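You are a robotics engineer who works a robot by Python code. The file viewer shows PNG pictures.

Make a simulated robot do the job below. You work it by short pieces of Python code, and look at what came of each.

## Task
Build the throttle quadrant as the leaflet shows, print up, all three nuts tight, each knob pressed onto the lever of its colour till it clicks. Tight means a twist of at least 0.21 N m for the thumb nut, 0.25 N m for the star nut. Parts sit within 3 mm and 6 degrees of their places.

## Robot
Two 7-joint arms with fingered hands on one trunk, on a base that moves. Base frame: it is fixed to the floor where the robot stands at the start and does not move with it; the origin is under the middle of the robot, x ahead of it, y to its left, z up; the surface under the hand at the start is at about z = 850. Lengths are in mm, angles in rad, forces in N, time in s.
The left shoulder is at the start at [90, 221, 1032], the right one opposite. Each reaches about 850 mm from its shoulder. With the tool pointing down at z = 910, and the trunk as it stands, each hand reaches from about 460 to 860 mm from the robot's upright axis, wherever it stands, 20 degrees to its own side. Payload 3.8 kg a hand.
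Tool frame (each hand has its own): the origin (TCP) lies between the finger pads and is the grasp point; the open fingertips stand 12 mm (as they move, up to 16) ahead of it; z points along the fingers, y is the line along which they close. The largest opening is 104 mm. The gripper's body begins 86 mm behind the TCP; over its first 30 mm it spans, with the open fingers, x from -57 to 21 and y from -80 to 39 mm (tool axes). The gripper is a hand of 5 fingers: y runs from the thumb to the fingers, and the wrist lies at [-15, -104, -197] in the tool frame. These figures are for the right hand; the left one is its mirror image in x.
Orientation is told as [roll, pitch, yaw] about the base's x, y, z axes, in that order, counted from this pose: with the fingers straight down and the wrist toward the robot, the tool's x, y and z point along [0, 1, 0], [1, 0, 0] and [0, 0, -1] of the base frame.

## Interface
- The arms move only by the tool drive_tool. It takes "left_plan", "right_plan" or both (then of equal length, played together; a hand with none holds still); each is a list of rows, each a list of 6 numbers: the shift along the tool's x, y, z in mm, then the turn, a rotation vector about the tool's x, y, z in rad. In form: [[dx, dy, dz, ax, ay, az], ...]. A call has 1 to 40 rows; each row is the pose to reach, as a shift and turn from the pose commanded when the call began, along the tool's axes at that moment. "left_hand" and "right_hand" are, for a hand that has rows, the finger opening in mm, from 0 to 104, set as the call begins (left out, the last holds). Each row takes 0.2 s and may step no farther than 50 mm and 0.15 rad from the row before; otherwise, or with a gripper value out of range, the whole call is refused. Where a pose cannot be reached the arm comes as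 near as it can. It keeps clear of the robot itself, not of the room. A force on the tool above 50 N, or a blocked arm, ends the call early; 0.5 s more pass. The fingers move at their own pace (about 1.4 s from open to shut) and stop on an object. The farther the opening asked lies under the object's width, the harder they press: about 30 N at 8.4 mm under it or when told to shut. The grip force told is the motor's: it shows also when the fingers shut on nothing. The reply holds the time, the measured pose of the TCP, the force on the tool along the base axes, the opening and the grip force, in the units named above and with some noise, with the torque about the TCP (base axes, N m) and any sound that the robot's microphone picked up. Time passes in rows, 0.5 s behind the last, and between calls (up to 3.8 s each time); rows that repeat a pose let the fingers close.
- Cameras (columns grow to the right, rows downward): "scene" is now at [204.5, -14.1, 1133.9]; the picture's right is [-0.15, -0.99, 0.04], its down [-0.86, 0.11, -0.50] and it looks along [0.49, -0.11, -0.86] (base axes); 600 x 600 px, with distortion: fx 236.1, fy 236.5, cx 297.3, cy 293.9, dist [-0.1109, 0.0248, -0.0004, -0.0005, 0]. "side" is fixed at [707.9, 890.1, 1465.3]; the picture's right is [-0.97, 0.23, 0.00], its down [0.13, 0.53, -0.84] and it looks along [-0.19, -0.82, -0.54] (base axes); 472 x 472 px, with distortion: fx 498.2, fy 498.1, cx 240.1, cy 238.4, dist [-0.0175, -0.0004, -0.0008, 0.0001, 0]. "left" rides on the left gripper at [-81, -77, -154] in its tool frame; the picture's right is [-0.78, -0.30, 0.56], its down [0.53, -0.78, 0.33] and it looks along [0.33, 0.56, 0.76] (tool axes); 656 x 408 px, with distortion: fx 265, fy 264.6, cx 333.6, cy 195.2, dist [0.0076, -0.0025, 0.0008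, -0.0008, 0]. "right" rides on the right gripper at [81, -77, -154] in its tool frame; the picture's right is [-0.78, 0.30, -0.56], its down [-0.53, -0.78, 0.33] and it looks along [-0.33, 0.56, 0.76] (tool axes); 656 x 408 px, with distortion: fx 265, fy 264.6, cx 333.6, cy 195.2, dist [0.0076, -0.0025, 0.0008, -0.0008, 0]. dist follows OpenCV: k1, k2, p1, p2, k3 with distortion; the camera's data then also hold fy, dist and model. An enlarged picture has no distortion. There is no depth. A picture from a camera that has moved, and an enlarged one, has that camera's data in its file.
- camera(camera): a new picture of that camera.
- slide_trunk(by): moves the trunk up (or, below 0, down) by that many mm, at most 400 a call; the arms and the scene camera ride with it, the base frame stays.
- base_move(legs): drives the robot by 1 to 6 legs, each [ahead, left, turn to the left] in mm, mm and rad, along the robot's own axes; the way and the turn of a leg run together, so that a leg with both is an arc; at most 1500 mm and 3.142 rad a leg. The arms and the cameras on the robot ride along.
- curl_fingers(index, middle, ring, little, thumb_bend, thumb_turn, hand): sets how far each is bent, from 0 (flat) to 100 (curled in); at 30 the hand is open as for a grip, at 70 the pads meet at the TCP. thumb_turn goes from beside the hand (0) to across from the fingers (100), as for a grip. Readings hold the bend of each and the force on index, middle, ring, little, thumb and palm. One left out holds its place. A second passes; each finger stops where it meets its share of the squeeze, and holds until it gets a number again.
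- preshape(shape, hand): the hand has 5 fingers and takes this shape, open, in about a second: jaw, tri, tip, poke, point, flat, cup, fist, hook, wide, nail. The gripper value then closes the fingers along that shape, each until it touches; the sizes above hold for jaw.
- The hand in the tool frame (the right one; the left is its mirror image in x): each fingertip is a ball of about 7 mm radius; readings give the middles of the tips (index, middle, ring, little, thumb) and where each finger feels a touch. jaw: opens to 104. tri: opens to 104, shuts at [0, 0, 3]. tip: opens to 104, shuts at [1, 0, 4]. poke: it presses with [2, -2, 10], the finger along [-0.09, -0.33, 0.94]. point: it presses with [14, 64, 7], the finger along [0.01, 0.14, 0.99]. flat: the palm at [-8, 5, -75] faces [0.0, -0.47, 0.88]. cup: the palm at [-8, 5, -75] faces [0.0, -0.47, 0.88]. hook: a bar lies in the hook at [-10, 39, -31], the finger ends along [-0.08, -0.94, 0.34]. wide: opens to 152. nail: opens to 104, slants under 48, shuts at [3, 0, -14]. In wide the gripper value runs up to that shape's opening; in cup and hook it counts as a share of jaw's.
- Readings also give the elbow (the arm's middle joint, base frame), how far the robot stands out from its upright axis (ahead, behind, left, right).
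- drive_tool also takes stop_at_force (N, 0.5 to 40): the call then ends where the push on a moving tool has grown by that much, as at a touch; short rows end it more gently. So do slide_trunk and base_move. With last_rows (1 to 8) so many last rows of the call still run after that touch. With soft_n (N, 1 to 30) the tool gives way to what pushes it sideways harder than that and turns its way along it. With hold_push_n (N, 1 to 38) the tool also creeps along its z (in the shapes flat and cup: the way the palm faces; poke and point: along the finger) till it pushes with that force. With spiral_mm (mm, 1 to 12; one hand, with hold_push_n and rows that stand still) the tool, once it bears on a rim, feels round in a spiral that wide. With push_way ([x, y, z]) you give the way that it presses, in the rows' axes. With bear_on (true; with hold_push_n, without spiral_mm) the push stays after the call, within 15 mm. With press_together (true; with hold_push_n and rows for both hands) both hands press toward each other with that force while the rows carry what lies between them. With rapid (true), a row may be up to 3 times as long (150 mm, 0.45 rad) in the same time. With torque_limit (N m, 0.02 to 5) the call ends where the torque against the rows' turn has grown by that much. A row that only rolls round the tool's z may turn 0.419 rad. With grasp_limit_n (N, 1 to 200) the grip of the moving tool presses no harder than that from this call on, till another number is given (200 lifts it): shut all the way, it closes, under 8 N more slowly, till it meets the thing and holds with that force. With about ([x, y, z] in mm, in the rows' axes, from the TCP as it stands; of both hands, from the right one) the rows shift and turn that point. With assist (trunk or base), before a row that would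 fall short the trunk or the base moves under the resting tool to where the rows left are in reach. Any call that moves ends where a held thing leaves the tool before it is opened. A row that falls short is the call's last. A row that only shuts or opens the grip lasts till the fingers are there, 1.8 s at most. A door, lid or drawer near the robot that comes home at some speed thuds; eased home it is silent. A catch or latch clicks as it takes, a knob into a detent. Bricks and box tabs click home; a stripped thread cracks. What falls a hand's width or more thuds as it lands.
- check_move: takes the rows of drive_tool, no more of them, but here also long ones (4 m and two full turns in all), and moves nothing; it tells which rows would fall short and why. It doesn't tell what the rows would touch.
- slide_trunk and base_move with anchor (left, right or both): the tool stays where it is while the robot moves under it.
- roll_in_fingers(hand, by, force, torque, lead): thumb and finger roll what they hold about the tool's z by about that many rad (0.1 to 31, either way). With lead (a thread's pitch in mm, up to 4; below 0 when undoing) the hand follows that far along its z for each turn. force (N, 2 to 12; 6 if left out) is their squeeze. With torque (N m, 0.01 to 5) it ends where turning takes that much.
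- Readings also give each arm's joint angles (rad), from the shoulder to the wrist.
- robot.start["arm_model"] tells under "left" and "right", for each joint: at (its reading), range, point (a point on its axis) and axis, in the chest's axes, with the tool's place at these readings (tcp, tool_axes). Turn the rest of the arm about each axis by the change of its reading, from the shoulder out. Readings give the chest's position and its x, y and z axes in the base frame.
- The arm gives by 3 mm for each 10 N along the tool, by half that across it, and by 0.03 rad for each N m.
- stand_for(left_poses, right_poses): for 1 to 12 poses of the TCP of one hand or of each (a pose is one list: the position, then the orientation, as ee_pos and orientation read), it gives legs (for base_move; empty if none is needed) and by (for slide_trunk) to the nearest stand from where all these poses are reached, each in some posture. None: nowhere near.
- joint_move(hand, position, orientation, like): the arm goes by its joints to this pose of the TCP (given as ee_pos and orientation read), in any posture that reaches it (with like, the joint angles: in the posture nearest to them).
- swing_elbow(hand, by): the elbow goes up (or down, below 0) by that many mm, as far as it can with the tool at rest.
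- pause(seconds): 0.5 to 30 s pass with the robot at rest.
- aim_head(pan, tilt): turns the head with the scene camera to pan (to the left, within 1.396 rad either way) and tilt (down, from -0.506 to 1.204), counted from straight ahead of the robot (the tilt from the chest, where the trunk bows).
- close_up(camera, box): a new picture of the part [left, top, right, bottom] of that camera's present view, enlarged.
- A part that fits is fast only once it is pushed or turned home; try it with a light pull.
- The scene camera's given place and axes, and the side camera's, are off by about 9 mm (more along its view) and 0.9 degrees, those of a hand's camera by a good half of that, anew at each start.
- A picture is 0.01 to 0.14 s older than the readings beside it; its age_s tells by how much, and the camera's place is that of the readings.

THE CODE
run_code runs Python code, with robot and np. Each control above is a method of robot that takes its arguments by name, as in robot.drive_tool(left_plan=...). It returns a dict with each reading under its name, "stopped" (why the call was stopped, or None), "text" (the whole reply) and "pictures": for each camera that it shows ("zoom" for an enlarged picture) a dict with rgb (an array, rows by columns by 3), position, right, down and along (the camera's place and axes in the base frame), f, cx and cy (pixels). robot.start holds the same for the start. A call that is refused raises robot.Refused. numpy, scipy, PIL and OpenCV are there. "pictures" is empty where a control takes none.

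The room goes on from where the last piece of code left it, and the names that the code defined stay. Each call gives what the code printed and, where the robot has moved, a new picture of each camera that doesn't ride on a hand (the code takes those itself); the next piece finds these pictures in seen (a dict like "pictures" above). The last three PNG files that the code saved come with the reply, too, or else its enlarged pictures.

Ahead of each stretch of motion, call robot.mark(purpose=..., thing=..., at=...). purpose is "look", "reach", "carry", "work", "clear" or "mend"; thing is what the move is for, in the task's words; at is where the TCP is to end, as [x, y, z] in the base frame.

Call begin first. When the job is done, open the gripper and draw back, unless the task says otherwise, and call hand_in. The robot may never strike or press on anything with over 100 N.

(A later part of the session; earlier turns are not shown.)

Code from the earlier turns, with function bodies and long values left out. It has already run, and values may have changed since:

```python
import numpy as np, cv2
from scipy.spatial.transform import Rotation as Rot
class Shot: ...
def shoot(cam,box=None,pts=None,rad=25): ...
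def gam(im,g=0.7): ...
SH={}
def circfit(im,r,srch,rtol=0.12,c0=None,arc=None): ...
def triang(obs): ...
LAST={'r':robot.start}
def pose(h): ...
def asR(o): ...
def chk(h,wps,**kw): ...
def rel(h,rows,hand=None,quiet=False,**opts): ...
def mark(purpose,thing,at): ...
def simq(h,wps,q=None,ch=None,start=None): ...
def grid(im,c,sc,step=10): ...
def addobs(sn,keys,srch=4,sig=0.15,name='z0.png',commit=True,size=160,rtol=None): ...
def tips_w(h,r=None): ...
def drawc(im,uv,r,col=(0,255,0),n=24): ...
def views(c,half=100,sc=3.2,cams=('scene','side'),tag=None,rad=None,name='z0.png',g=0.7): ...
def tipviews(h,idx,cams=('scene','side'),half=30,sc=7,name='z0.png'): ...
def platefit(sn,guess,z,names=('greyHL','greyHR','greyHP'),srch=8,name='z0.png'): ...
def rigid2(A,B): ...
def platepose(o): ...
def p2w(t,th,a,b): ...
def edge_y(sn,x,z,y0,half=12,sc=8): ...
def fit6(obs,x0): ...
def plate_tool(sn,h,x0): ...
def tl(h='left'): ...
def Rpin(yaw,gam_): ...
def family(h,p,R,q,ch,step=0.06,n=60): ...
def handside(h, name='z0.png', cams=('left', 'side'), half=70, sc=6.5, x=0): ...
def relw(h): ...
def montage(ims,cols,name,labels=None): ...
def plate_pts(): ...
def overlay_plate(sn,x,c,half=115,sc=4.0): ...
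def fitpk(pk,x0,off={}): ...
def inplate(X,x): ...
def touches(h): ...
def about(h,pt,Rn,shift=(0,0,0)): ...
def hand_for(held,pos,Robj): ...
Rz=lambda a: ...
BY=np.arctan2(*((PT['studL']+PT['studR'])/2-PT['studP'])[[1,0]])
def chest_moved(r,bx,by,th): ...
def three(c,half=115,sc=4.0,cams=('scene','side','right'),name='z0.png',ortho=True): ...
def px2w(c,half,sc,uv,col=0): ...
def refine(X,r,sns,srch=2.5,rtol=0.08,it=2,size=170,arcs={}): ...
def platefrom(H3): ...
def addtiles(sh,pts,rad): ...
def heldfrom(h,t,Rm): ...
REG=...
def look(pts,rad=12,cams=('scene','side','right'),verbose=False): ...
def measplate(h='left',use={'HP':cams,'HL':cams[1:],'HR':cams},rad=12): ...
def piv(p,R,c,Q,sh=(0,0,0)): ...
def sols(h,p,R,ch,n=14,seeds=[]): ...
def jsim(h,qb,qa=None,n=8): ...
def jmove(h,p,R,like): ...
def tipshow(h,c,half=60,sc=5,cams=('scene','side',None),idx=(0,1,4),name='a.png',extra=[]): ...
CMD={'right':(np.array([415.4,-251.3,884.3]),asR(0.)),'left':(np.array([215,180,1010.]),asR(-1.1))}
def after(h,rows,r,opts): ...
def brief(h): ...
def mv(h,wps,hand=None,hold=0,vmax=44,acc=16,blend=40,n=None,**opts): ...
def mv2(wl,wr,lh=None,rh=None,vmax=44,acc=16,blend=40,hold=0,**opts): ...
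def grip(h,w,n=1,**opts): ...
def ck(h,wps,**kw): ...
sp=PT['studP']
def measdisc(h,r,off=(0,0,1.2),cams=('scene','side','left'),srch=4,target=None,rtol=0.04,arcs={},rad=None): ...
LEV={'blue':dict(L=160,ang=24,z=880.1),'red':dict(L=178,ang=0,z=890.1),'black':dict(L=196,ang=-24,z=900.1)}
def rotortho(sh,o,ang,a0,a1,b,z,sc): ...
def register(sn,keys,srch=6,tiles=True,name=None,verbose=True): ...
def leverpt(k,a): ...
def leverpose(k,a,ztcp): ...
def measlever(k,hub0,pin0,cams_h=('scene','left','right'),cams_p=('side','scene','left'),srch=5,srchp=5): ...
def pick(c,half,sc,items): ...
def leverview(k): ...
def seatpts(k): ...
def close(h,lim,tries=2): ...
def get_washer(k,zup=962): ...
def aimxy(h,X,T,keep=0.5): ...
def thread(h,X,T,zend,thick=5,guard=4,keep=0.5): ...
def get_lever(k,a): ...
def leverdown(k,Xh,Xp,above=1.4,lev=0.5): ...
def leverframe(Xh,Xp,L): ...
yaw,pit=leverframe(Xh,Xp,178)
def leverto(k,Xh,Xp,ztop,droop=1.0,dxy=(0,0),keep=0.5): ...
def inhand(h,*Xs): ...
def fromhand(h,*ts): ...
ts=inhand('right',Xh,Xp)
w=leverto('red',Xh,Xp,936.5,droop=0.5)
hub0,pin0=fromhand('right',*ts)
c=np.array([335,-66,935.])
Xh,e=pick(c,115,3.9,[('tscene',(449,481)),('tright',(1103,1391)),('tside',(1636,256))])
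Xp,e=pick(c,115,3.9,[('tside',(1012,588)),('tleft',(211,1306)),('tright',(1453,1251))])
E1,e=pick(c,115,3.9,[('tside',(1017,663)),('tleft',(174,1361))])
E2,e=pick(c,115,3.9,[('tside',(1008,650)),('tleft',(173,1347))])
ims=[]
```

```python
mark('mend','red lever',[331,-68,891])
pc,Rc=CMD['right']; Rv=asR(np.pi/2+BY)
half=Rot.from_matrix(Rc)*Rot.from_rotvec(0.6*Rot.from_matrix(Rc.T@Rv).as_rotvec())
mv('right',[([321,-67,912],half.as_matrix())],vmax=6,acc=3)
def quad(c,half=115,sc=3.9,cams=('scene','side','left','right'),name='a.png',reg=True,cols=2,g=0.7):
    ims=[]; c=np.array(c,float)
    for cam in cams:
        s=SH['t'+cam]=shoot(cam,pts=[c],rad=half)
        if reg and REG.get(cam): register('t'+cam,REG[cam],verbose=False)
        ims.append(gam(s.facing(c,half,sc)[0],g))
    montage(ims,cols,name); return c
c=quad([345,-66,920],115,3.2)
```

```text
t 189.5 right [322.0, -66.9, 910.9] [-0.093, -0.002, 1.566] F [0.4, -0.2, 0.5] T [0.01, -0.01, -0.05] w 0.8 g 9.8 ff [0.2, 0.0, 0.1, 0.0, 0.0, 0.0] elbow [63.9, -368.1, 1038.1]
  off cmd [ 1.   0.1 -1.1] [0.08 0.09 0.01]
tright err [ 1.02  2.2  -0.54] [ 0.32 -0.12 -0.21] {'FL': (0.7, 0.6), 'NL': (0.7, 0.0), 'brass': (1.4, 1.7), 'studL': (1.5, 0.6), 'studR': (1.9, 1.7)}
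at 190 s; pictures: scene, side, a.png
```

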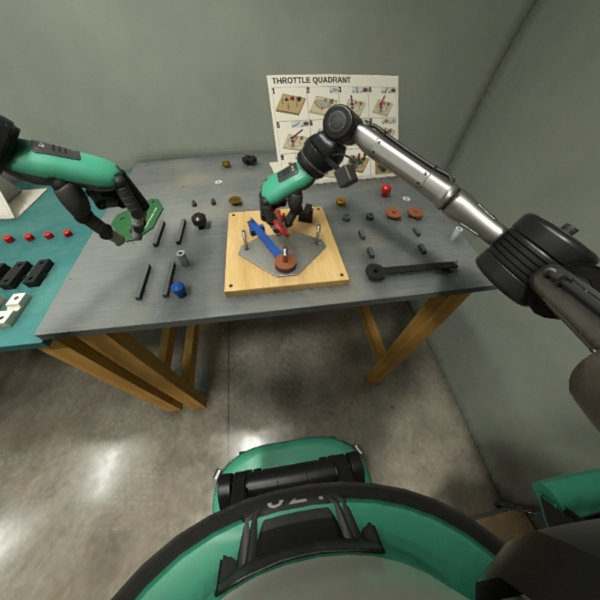

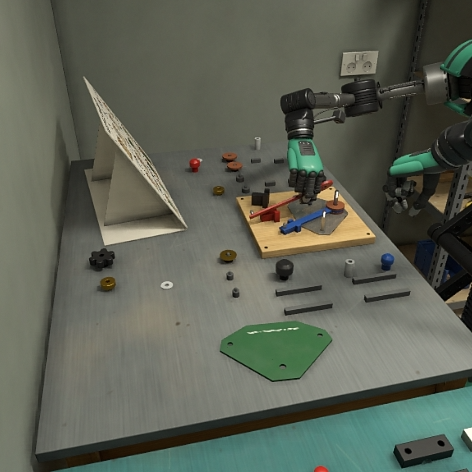

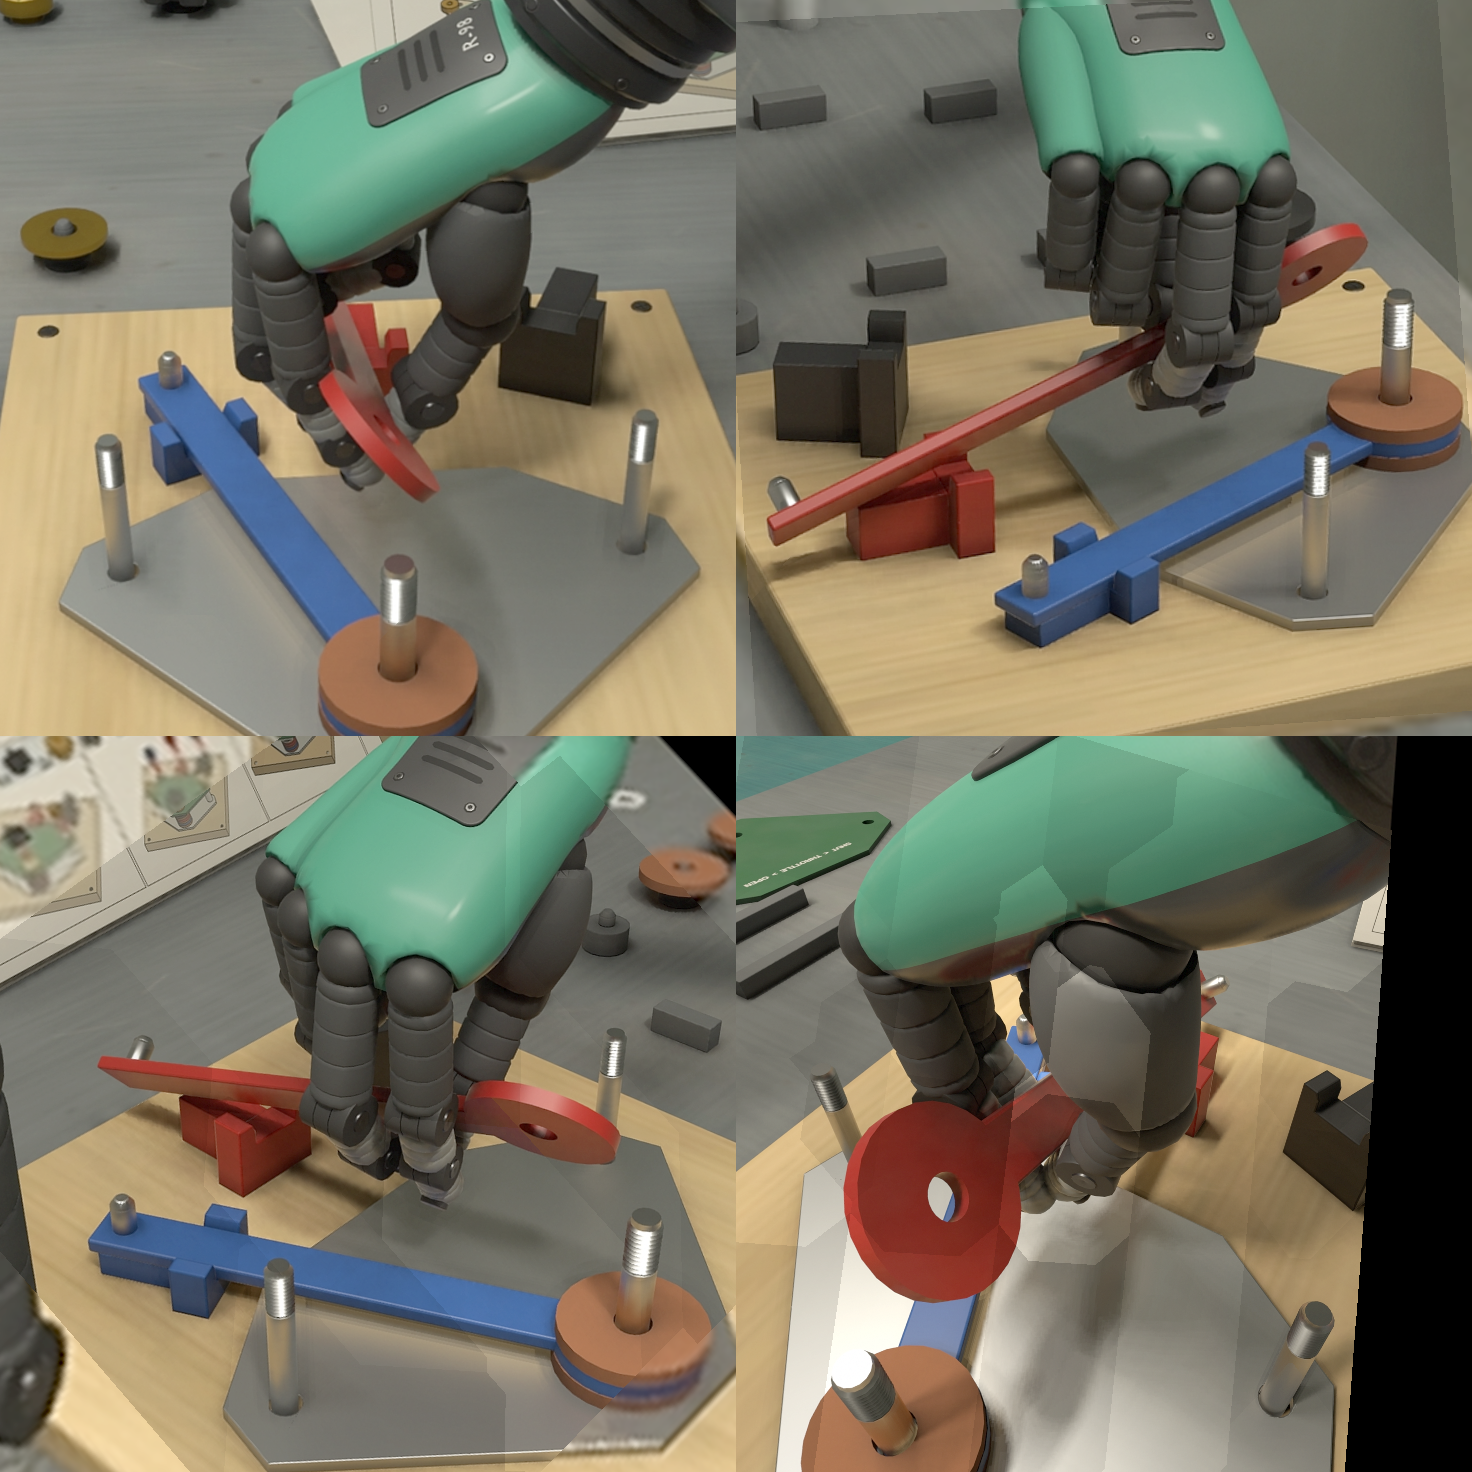

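```python
SH['tright'].err=np.zeros(6)
Xh,e=pick(c,115,3.2,[('tscene',(381,424)),('tright',(947,1196))]); print('hub top',Xh,e)
Xb,e=pick(c,115,3.2,[('tside',(1307,277)),('tleft',(538,1131))]); print('hub bottom',Xb,e)
Xp,e=pick(c,115,3.2,[('tside',(776,483)),('tleft',(146,1041)),('tright',(1222,981))]); print('pin',Xp,e,np.linalg.norm(Xp-Xh))
E1,e=pick(c,115,3.2,[('tside',(773,522)),('tleft',(99,1064))]); print('end bottom left',E1,e)
E2,e=pick(c,115,3.2,[('tside',(777,546)),('tleft',(130,1088))]); print('end bottom right',E2,e)
print(tips_w('right'))
```

```text
hub top [279.24 -64.18 947.73] [0.07 0.07]
hub bottom [278.46 -61.59 942.23] [0.3 0.3]
pin [451.84 -64.97 900.9 ] [0.56 1.12 0.95] 178.83853762716666
end bottom left [457.88 -49.04 896.23] [0.61 0.61]
end bottom right [454.57 -58.85 882.03] [0.15 0.15]
[[312.93 -62.45 907.15]
 [331.49 -64.14 909.48]
 [340.51 -71.32 978.2 ]
 [352.22 -71.89 984.01]
 [321.46 -70.3  910.04]]
at 190 s; pictures: none, as the robot has not moved
```

```python
mv('right',[([321,-73.5,890],Rv)],vmax=5,acc=3,stop_at_force=4)
c=quad([345,-66,905],115,3.2,reg=False)
```

```text
t 191.6 right [321.2, -73.5, 889.7] [-0.006, 0.006, 1.564] F [0.5, -0.6, -0.5] T [-0.01, 0.0, 0.0] w 0.2 g 14.3 ff [0.3, 0.0, 0.1, 0.1, 0.0, 0.0] elbow [61.9, -359.6, 1033.1]
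  off cmd [ 0.2  0.  -0.3] [-0.35 -0.34 -0.02]
at 192 s; pictures: scene, side, a.png
```

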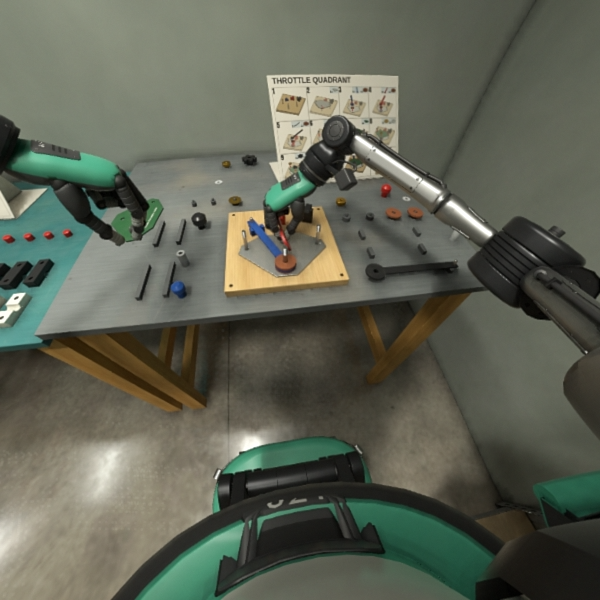

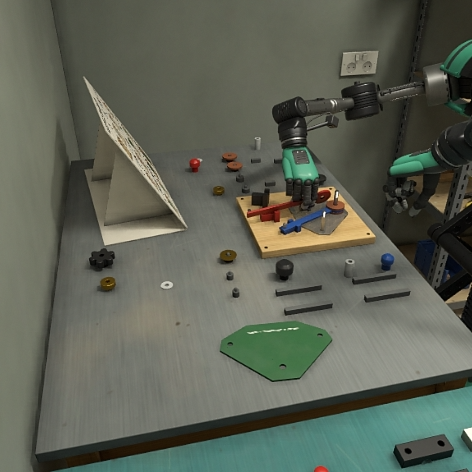

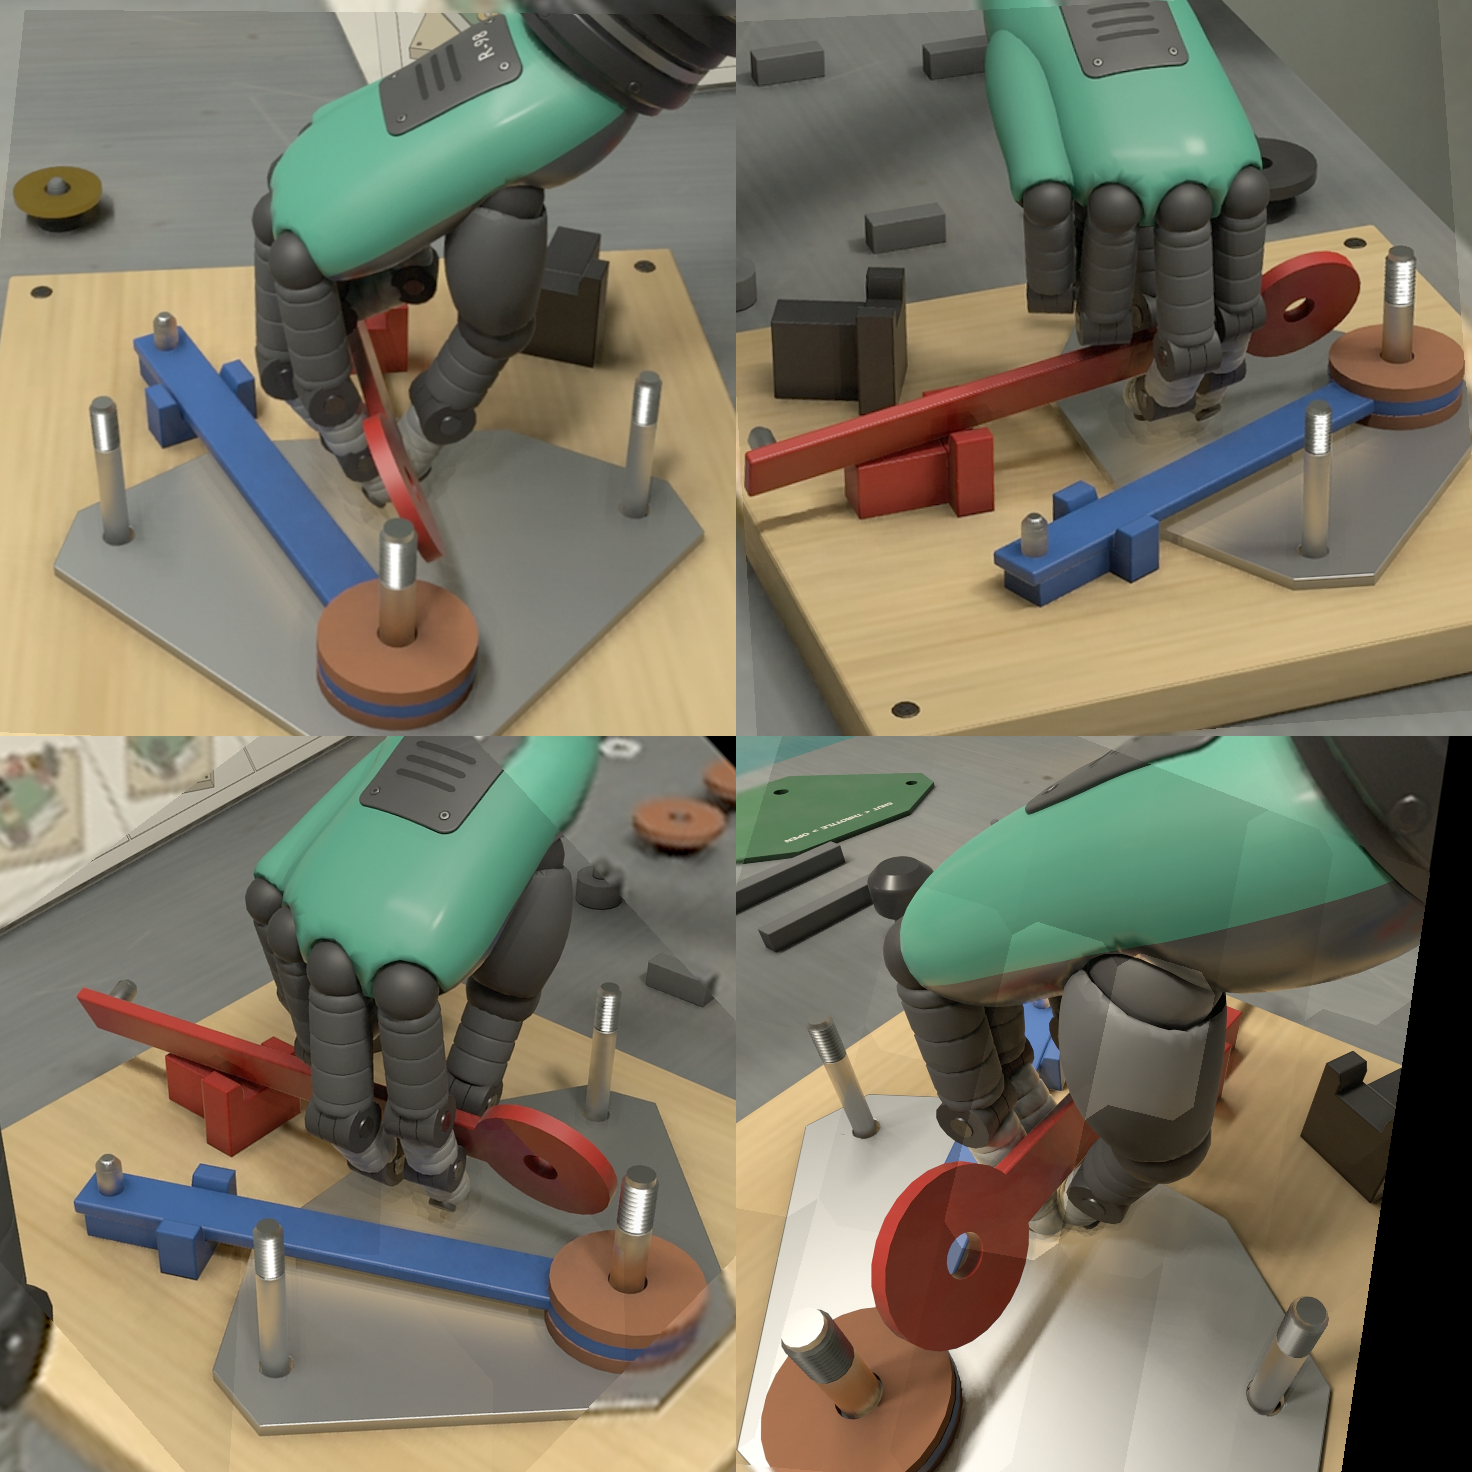

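```python
pc,Rc=CMD['right']
w=piv(pc,Rc,np.array([321,-71,911.]),Rot.from_rotvec([-np.radians(20),0,0]).as_matrix(),(0,0,-1.5))
ck('right',[w])
mv('right',[w],vmax=14,acc=6,stop_at_force=5)
grip('right',9)
c=quad([345,-66,905],115,3.2,reg=False)
```

```text
6 rows: every row is in reach
t 194.3 right [321.1, -79.6, 889.9] [-0.002, 0.349, 1.565] F [-0.1, 1.4, 0.3] T [0.01, -0.12, 0.16] w 0.2 g 21.7 ff [2.0, 6.3, 8.5, 0.0, 0.1, 0.0] elbow [87.4, -323.2, 1066.6]
  off cmd [ 0.1  0.9 -0.7] [0.   0.02 0.05]
t 195.8 right [320.4, -81.1, 890.1] [-0.003, 0.348, 1.563] F [-0.14, 0.95, 0.55] T [0.0, 0.01, 0.01] w 8.8 g 0.1 ff [0.2, 0.0, 0.1, 0.1, 0.0, 0.0] elbow [87.4, -323.2, 1066.6]
  off cmd [-0.6 -0.6 -0.5] [ 0.06 -0.04 -0.04]
   tips [[8.6, 12.5, 3.2], [-8.7, 11.9, 4.1], [-25.3, -6.9, -56.8], [-36.4, -7.9, -61.7], [0.0, -12.4, 3.0]] touch [[6.4, 12.5, 7.1], None, None, None, None]
at 196 s; pictures: scene, side, a.png
```

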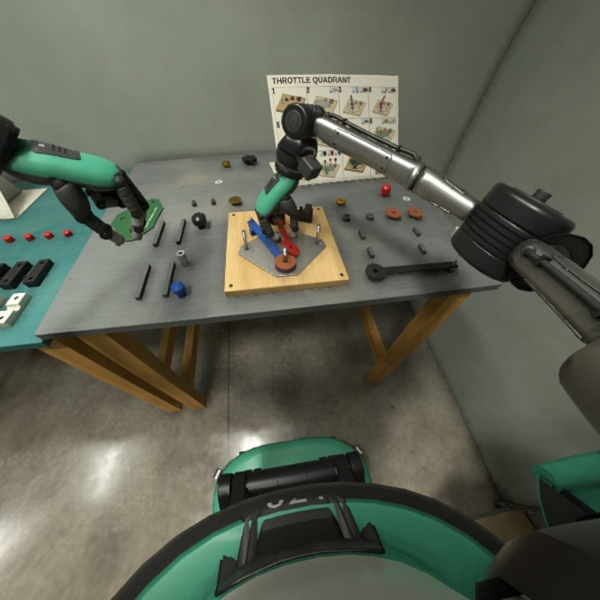

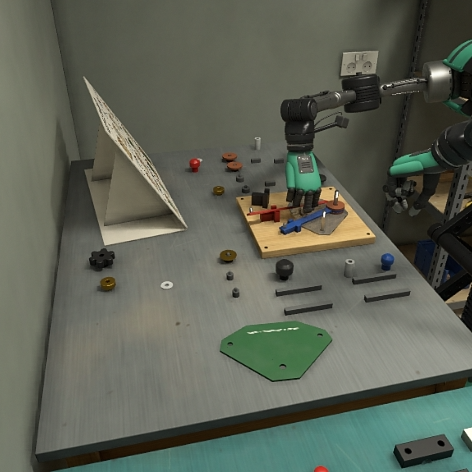

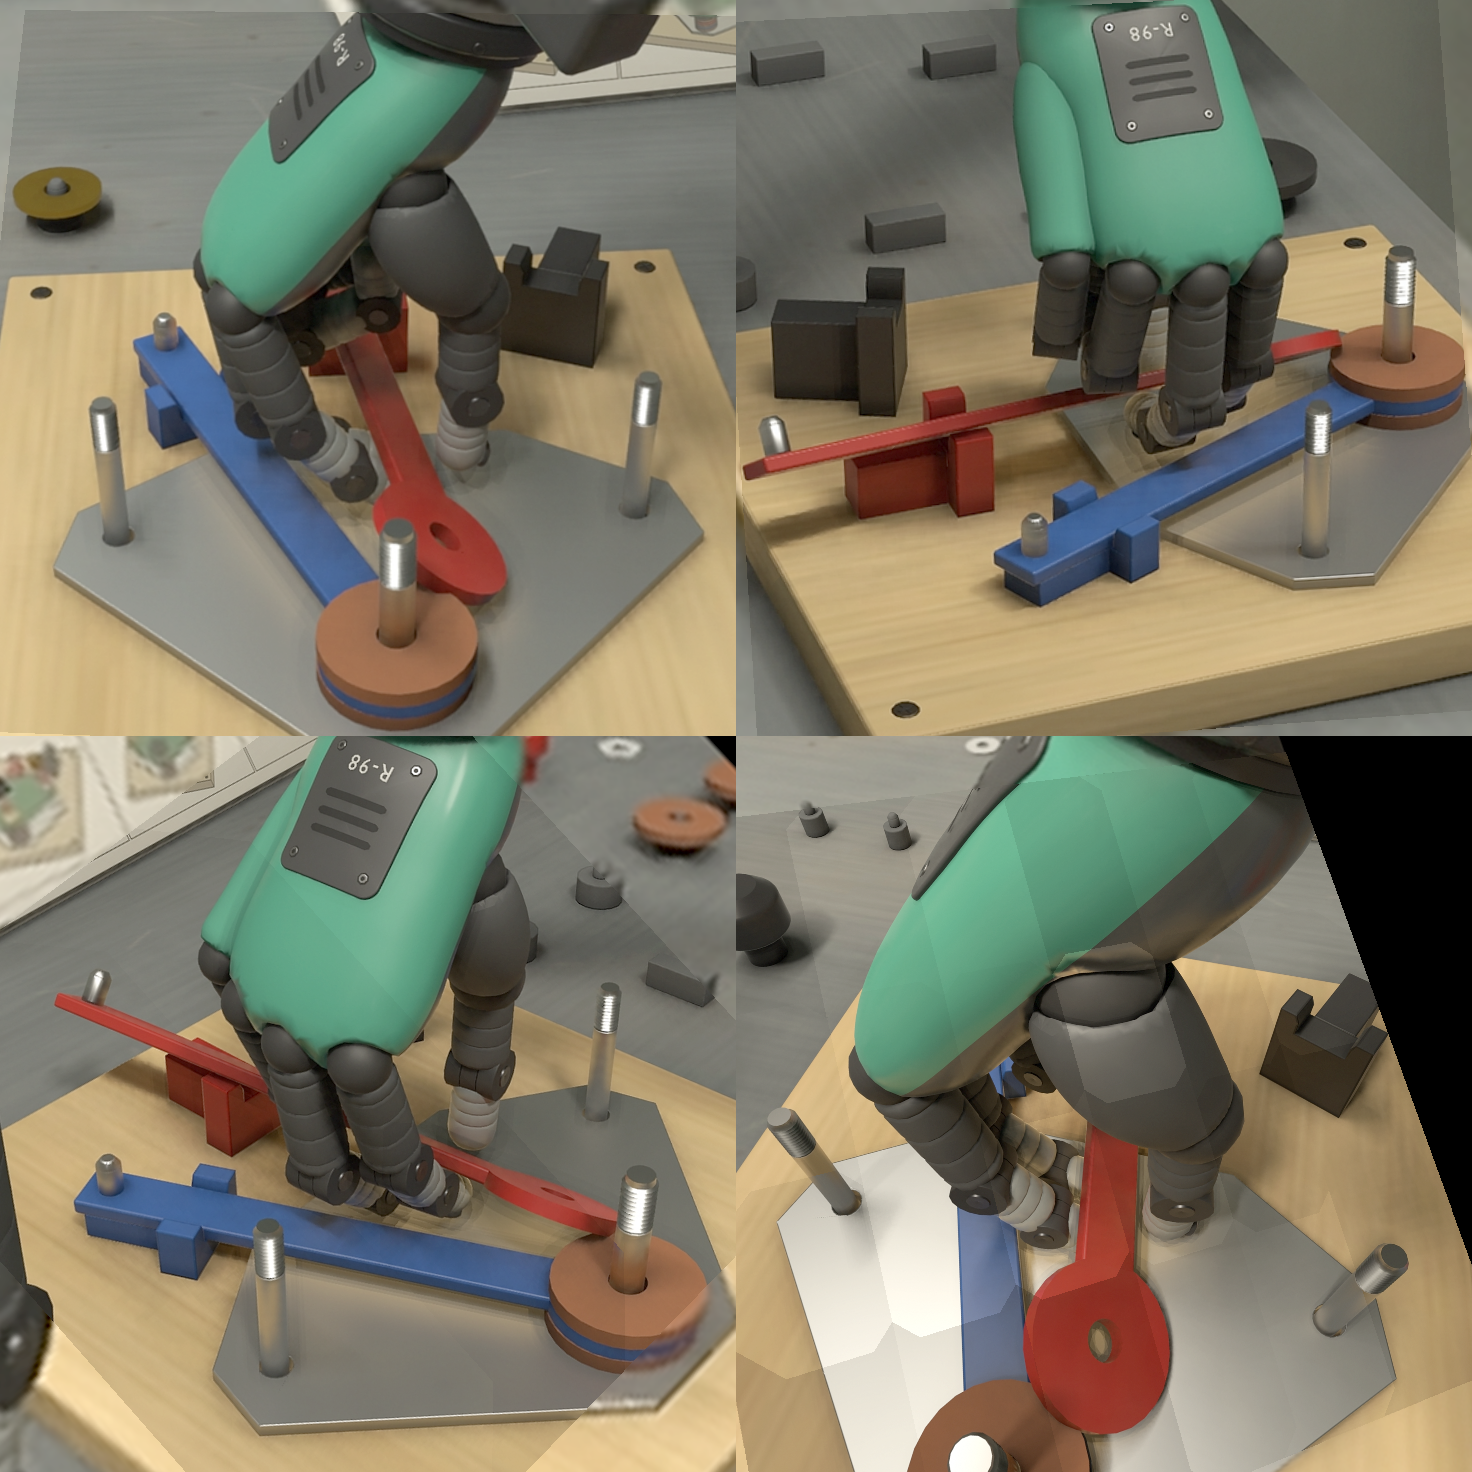

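```python
pc,Rc=CMD['right']; print(tips_w('right'))
mv('right',[([322,-77,892],Rv)],vmax=16,acc=7)
grip('right',22)
c=quad([345,-66,895],115,3.9,reg=False)
print(tips_w('right'))
```

```text
[[311.89 -70.38 882.8 ]
 [329.19 -71.37 882.21]
 [345.63 -68.39 945.92]
 [356.72 -67.73 950.9 ]
 [320.31 -93.78 891.51]]
t 198.2 right [323.2, -77.8, 890.4] [0.002, 0.003, 1.563] F [0.7, -0.3, -0.1] T [0.01, -0.03, -0.07] w 9.3 g 0.0 ff [0.2, 0.0, 0.0, 0.0, 0.3, 0.0] elbow [63.8, -358.2, 1036.6]
  off cmd [ 1.2 -0.8 -1.6] [-0.17  0.12 -0.08]
t 199.0 right [323.0, -77.4, 890.3] [0.002, 0.003, 1.565] F [-0.22, 0.03, 0.0] T [-0.02, 0.02, -0.01] w 19.4 g 0.1 ff [0.0, 0.0, 0.1, 0.0, 0.0, 0.0] elbow [63.8, -358.2, 1036.6]
  off cmd [ 1.  -0.4 -1.7] [-0.17  0.12  0.03]
   tips [[8.9, 17.8, 4.4], [-9.5, 18.4, 3.7], [-25.5, -7.4, -54.9], [-36.4, -7.9, -61.7], [0.2, -18.7, 3.1]] touch None
[[314.19 -59.56 885.86]
 [332.6  -59.07 886.53]
 [348.57 -84.78 945.17]
 [359.48 -85.33 951.95]
 [322.69 -96.11 887.26]]
at 199 s; pictures: scene, side, a.png
```

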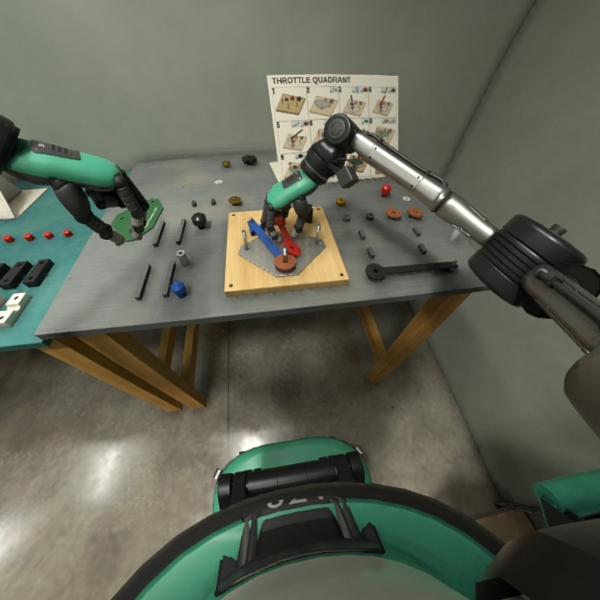

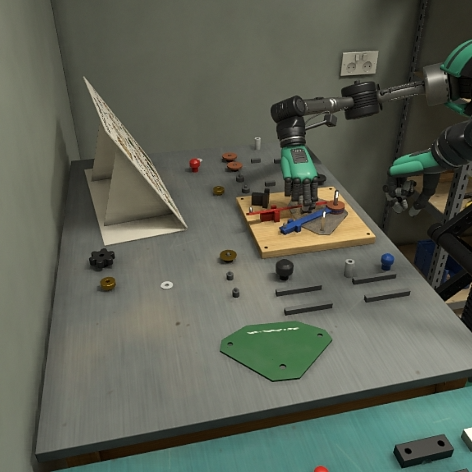

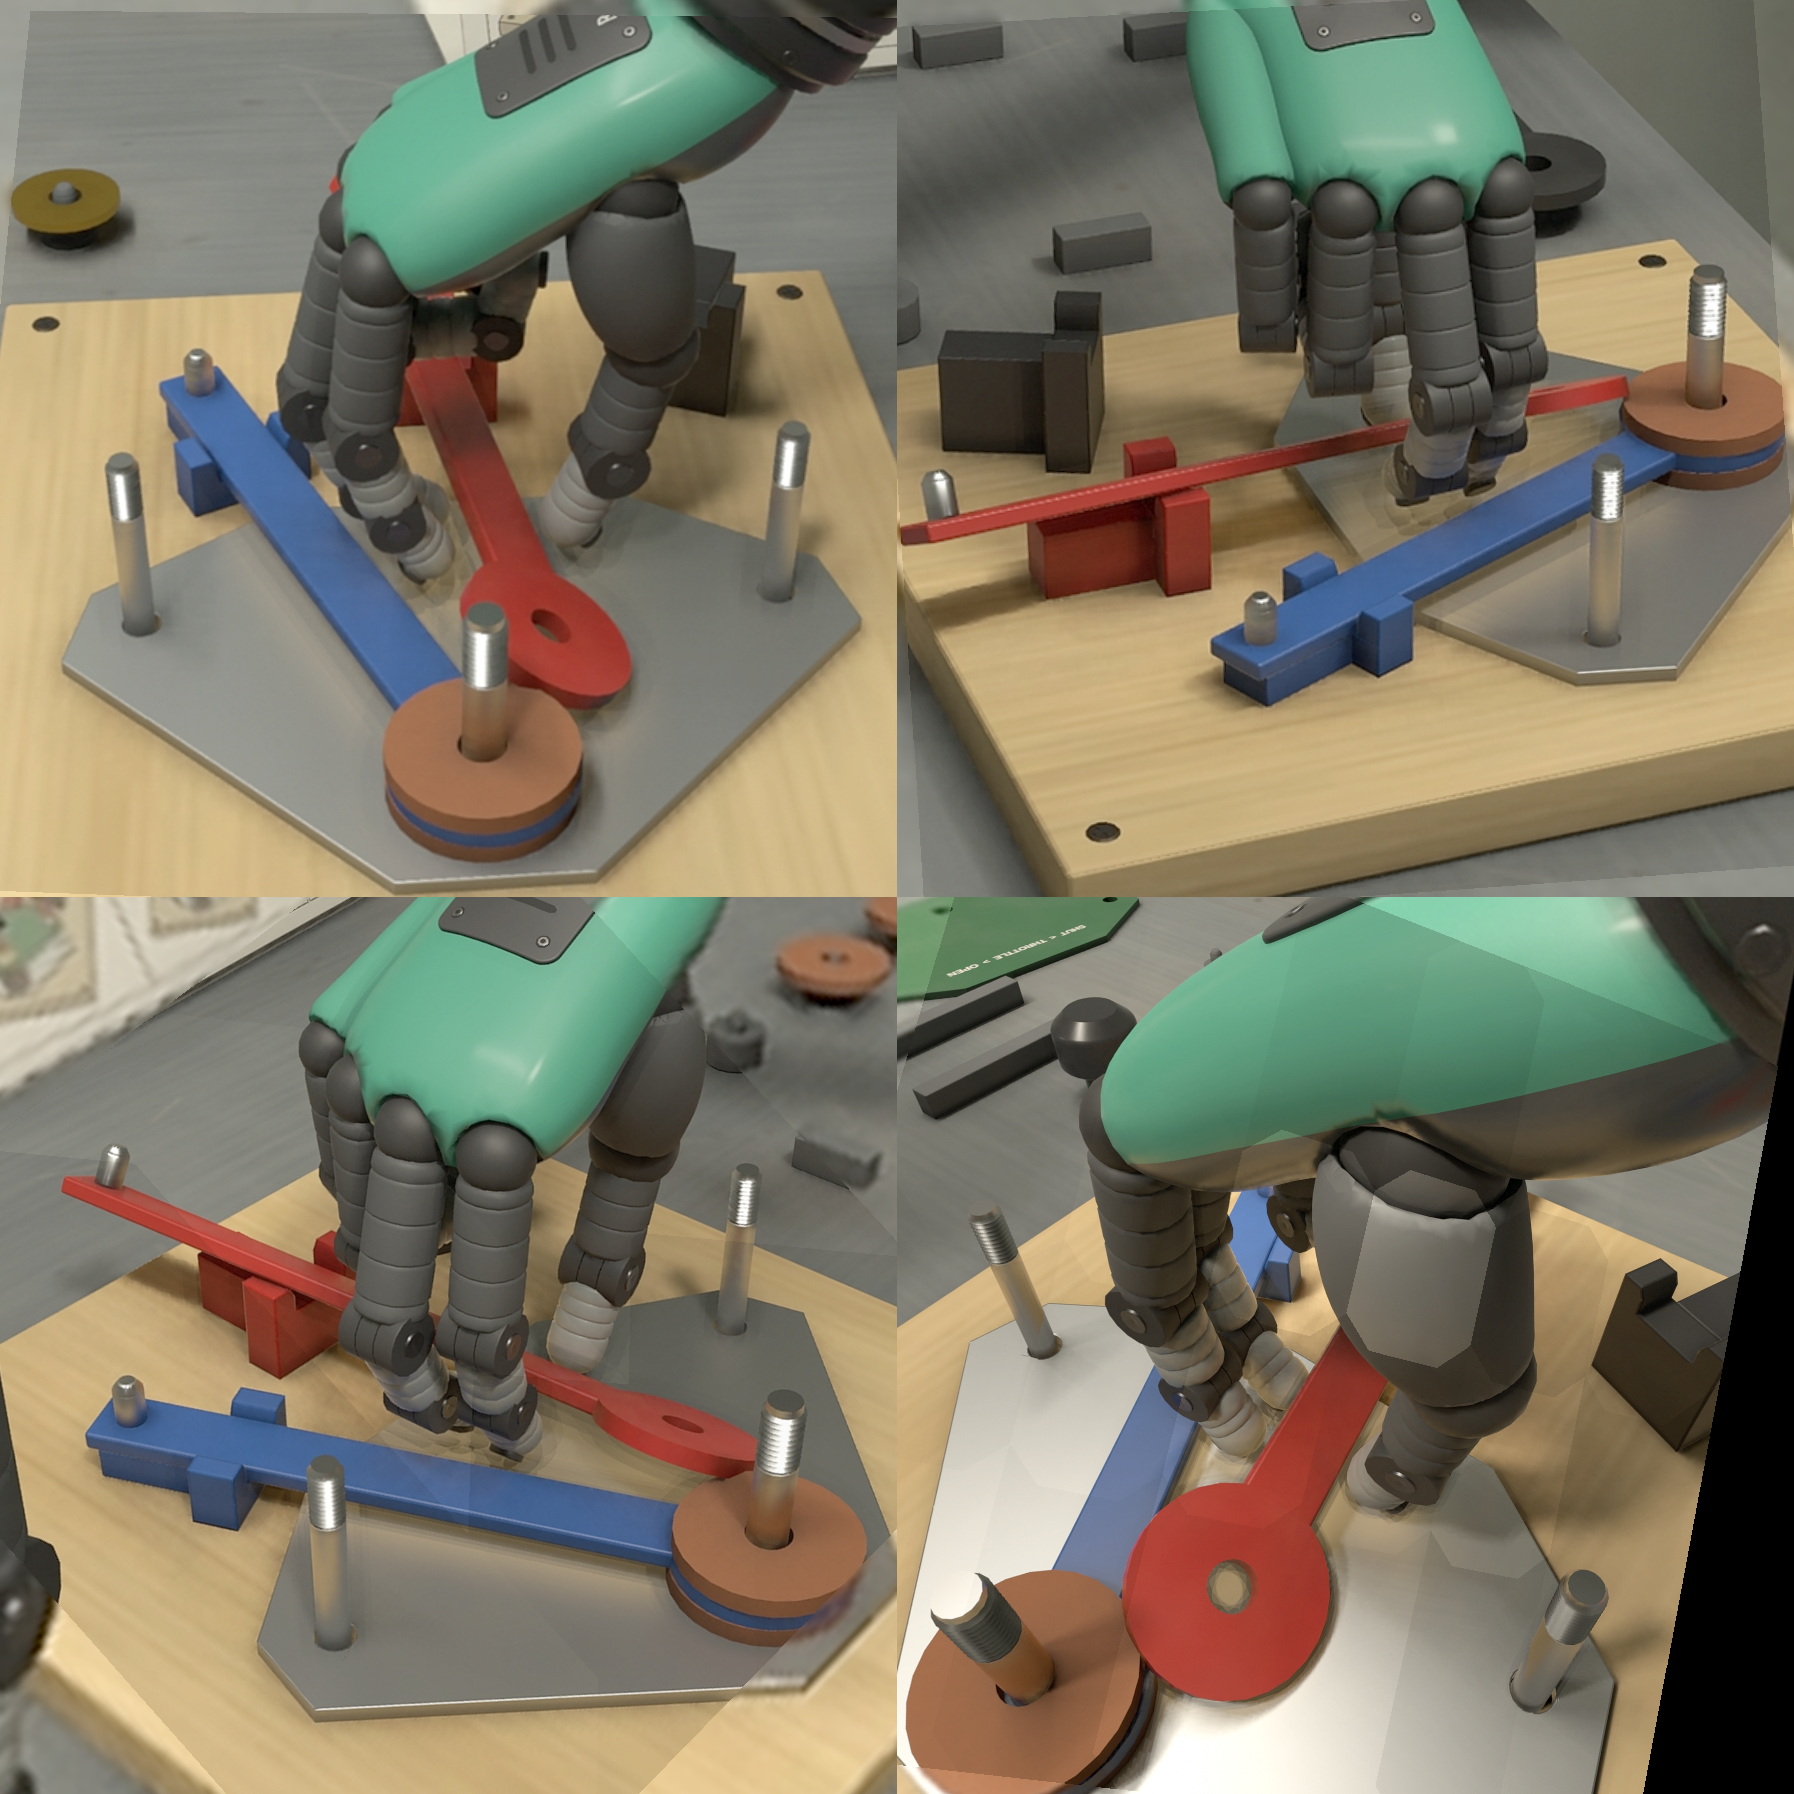

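```python
for cam in('scene','left'): register('t'+cam,REG[cam],verbose=True)
register('tright',['studP','studL','studR','NR','NL'],verbose=True)
Xh,e=pick(c,115,3.9,[('tscene',(551,625)),('tright',(1229,1586)),('tleft',(683,1424))]); print('hub top',Xh,e)
Xp,e=pick(c,115,3.9,[('tside',(933,474)),('tleft',(119,1148))]); print('pin',Xp,e,np.linalg.norm(Xp-Xh))
E1,e=pick(c,115,3.9,[('tside',(930,525)),('tleft',(65,1178))]); print('end top left',E1,e)
def leverfit(Xh,Xp,E1,L):
    A=np.array([[0,0,0],[L,0,12],[L+8,9,0.]]); B=np.array([Xh,Xp,E1]); Rr,_=Rot.align_vectors(B-B.mean(0),A-A.mean(0)); Rm=Rr.as_matrix(); t=B.mean(0)-Rm@A.mean(0)
    print(t,np.degrees(Rr.as_euler('xyz')),np.linalg.norm(A@Rm.T+t-B,axis=1)); return t,Rm
tL,RL=leverfit(Xh,Xp,E1,178)
a=np.linspace(0,2*np.pi,72,endpoint=False); rim=np.c_[22*np.cos(a),22*np.sin(a),np.full(72,-5)]@RL.T+tL
print('low rim',rim[np.argmin(rim[:,2])]); d=np.linalg.norm(rim[:,:2]-sp[:2],axis=1); print('nearest to pivot',rim[np.argmin(d)],d.min())
for aa in (40,70,108,120,148): print(aa,[(tL+RL@np.array([aa,b,-5.])).round(1) for b in(9,-9)])
```

```text
tscene err [0.35 0.01 0.01] [0.02 0.   0.  ] {'FL': (0.3, 0.1), 'FR': (0.5, 0.1), 'NL': (0.4, 0.0), 'NR': (0.5, 0.1), 'brass': (0.5, 0.1), 'studL': (0.4, 0.0), 'studR': (0.4, 0.0), 'brown4': (0.4, 0.1), 'redhub': (1.1, 1.4), 'blackhub': (0.4, 0.0), 'washL': (0.5, 0.0)}
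tleft err [ 1.69 -1.46 -0.56] [0.01 0.09 0.14] {'NL': (2.9, 0.1), 'NR': (3.7, 0.0), 'studL': (3.0, 0.0), 'studR': (3.4, 0.1), 'blackhub': (3.8, 0.1)}
tright err [-0.09  1.03 -0.07] [-0.06 -0.01  0.09] {'studP': (1.1, 0.1), 'studL': (1.3, 0.1), 'studR': (1.2, 0.1), 'NL': (1.2, 0.0)}
hub top [282.   -84.36 890.14] [0.91 1.39 2.  ]
pin [456.9  -54.39 915.56] [0.37 0.37] 179.26561177746402
end top left [462.34 -38.92 910.69] [0.38 0.38]
[282.57 -84.25 890.21] [31.46 -4.87 11.76] [0.58 0.28 0.31]
low rim [ 283.37 -100.29  874.37]
nearest to pivot [262.07 -74.85 891.  ] 19.91312653452481
40 [array([319.5, -66.1, 894. ]), array([323.4, -80.9, 884.7])]
70 [array([348.7, -60. , 896.6]), array([352.6, -74.8, 887.2])]
108 [array([385.8, -52.2, 899.8]), array([389.7, -67.1, 890.4])]
120 [array([397.5, -49.8, 900.8]), array([401.4, -64.7, 891.5])]
148 [array([424.8, -44.1, 903.2]), array([428.7, -59. , 893.8])]
at 199 s; pictures: 2014_zoom.png, 2015_zoom.png, 2016_zoom.png
```

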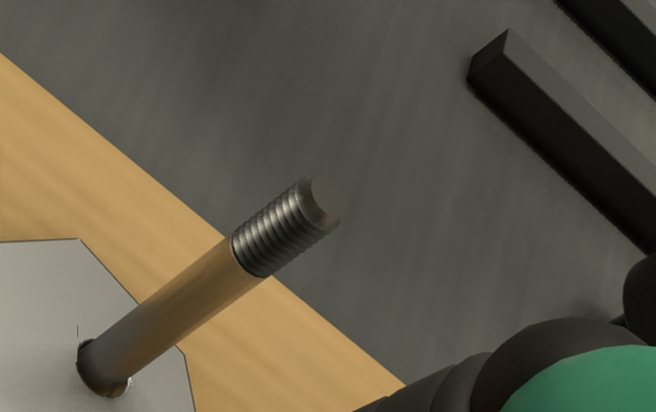

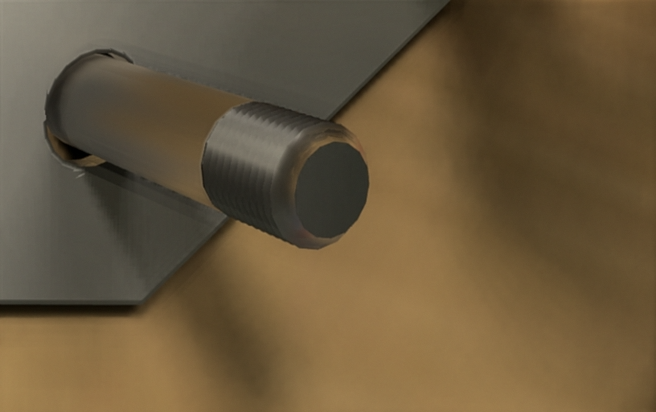

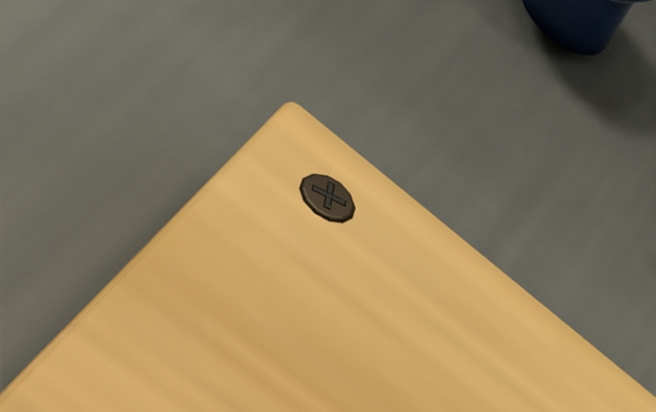

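```python
def planeview(sh,t,Rm,half,sc):
    n=int(round(2*half*sc)); g=(np.arange(n)-(n-1)/2)/sc; A,B=np.meshgrid(g,g)
    return sh.sample(sh.xn(t+(-B)[...,None]*Rm[:,0]+(-A)[...,None]*Rm[:,1]))
def fitcp(sh,t,Rm,r,srch=3,rtol=0.05,arc=None,size=200):
    half=r*1.25+srch+1; sc=min(12,max(5,170/half)); im=planeview(sh,t,Rm,half,sc); n=im.shape[0]
    b,s=circfit(im,r*sc,srch*sc,rtol,arc=arc); X=t-(b[1]-(n-1)/2)/sc*Rm[:,0]-(b[0]-(n-1)/2)/sc*Rm[:,1]
    v=gam(im,0.65).copy(); drawc(v,b[:2],b[2]); return X,b[2]/sc,sh.xn(X),cv2.resize(v,(size,size),interpolation=cv2.INTER_AREA)
def refinep(X,Rm,r,sns,srch=3,rtol=0.05,size=200):
    for i in range(2):
        o=[fitcp(SH[sn],X,Rm,r,srch if i==0 else 1.2,rtol,size=size) for sn in sns]; X,e=triang([(SH[sn],x[2]) for sn,x in zip(sns,o)])
    return X,e,[x[3] for x in o]
Xh,e,ims=refinep(tL,RL,5.45,['tscene','tright','tleft']); print(Xh,e)
tL,RL=leverfit(Xh,Xp,E1,178)
def leveroutline(L):
    a=np.radians(np.arange(27,334,9.)); P=[np.c_[22*np.cos(a),22*np.sin(a),0*a]]
    s=np.r_[np.arange(22,L+8,6.),L+8]
    for b in(9,-9): P.append(np.c_[s,0*s+b,0*s])
    P.append([[L,0,12]]); return np.concatenate(P)
def overlay(t,Rm,P,c,half,sc,cams=('scene','side','left','right'),name='a.png',cols=2):
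    ims=[]
    for cam in cams:
        im,topx,_=SH['t'+cam].facing(np.array(c,float),half,sc); im=gam(im).copy()
        for u in topx(P@Rm.T+t): cv2.circle(im,(int(u[0]*16),int(u[1]*16)),20,(0,255,0),-1,cv2.LINE_AA,4)
        ims.append(im)
    montage(ims,cols,name)
overlay(tL,RL,leveroutline(178),[330,-72,893],75,6)
```

```text
[281.39 -85.29 889.7 ] [0.12 0.05 0.1 ]
[282.5  -85.04 889.85] [31.33 -4.97 12.  ] [1.14 0.53 0.61]
at 199 s; pictures: a.png
```

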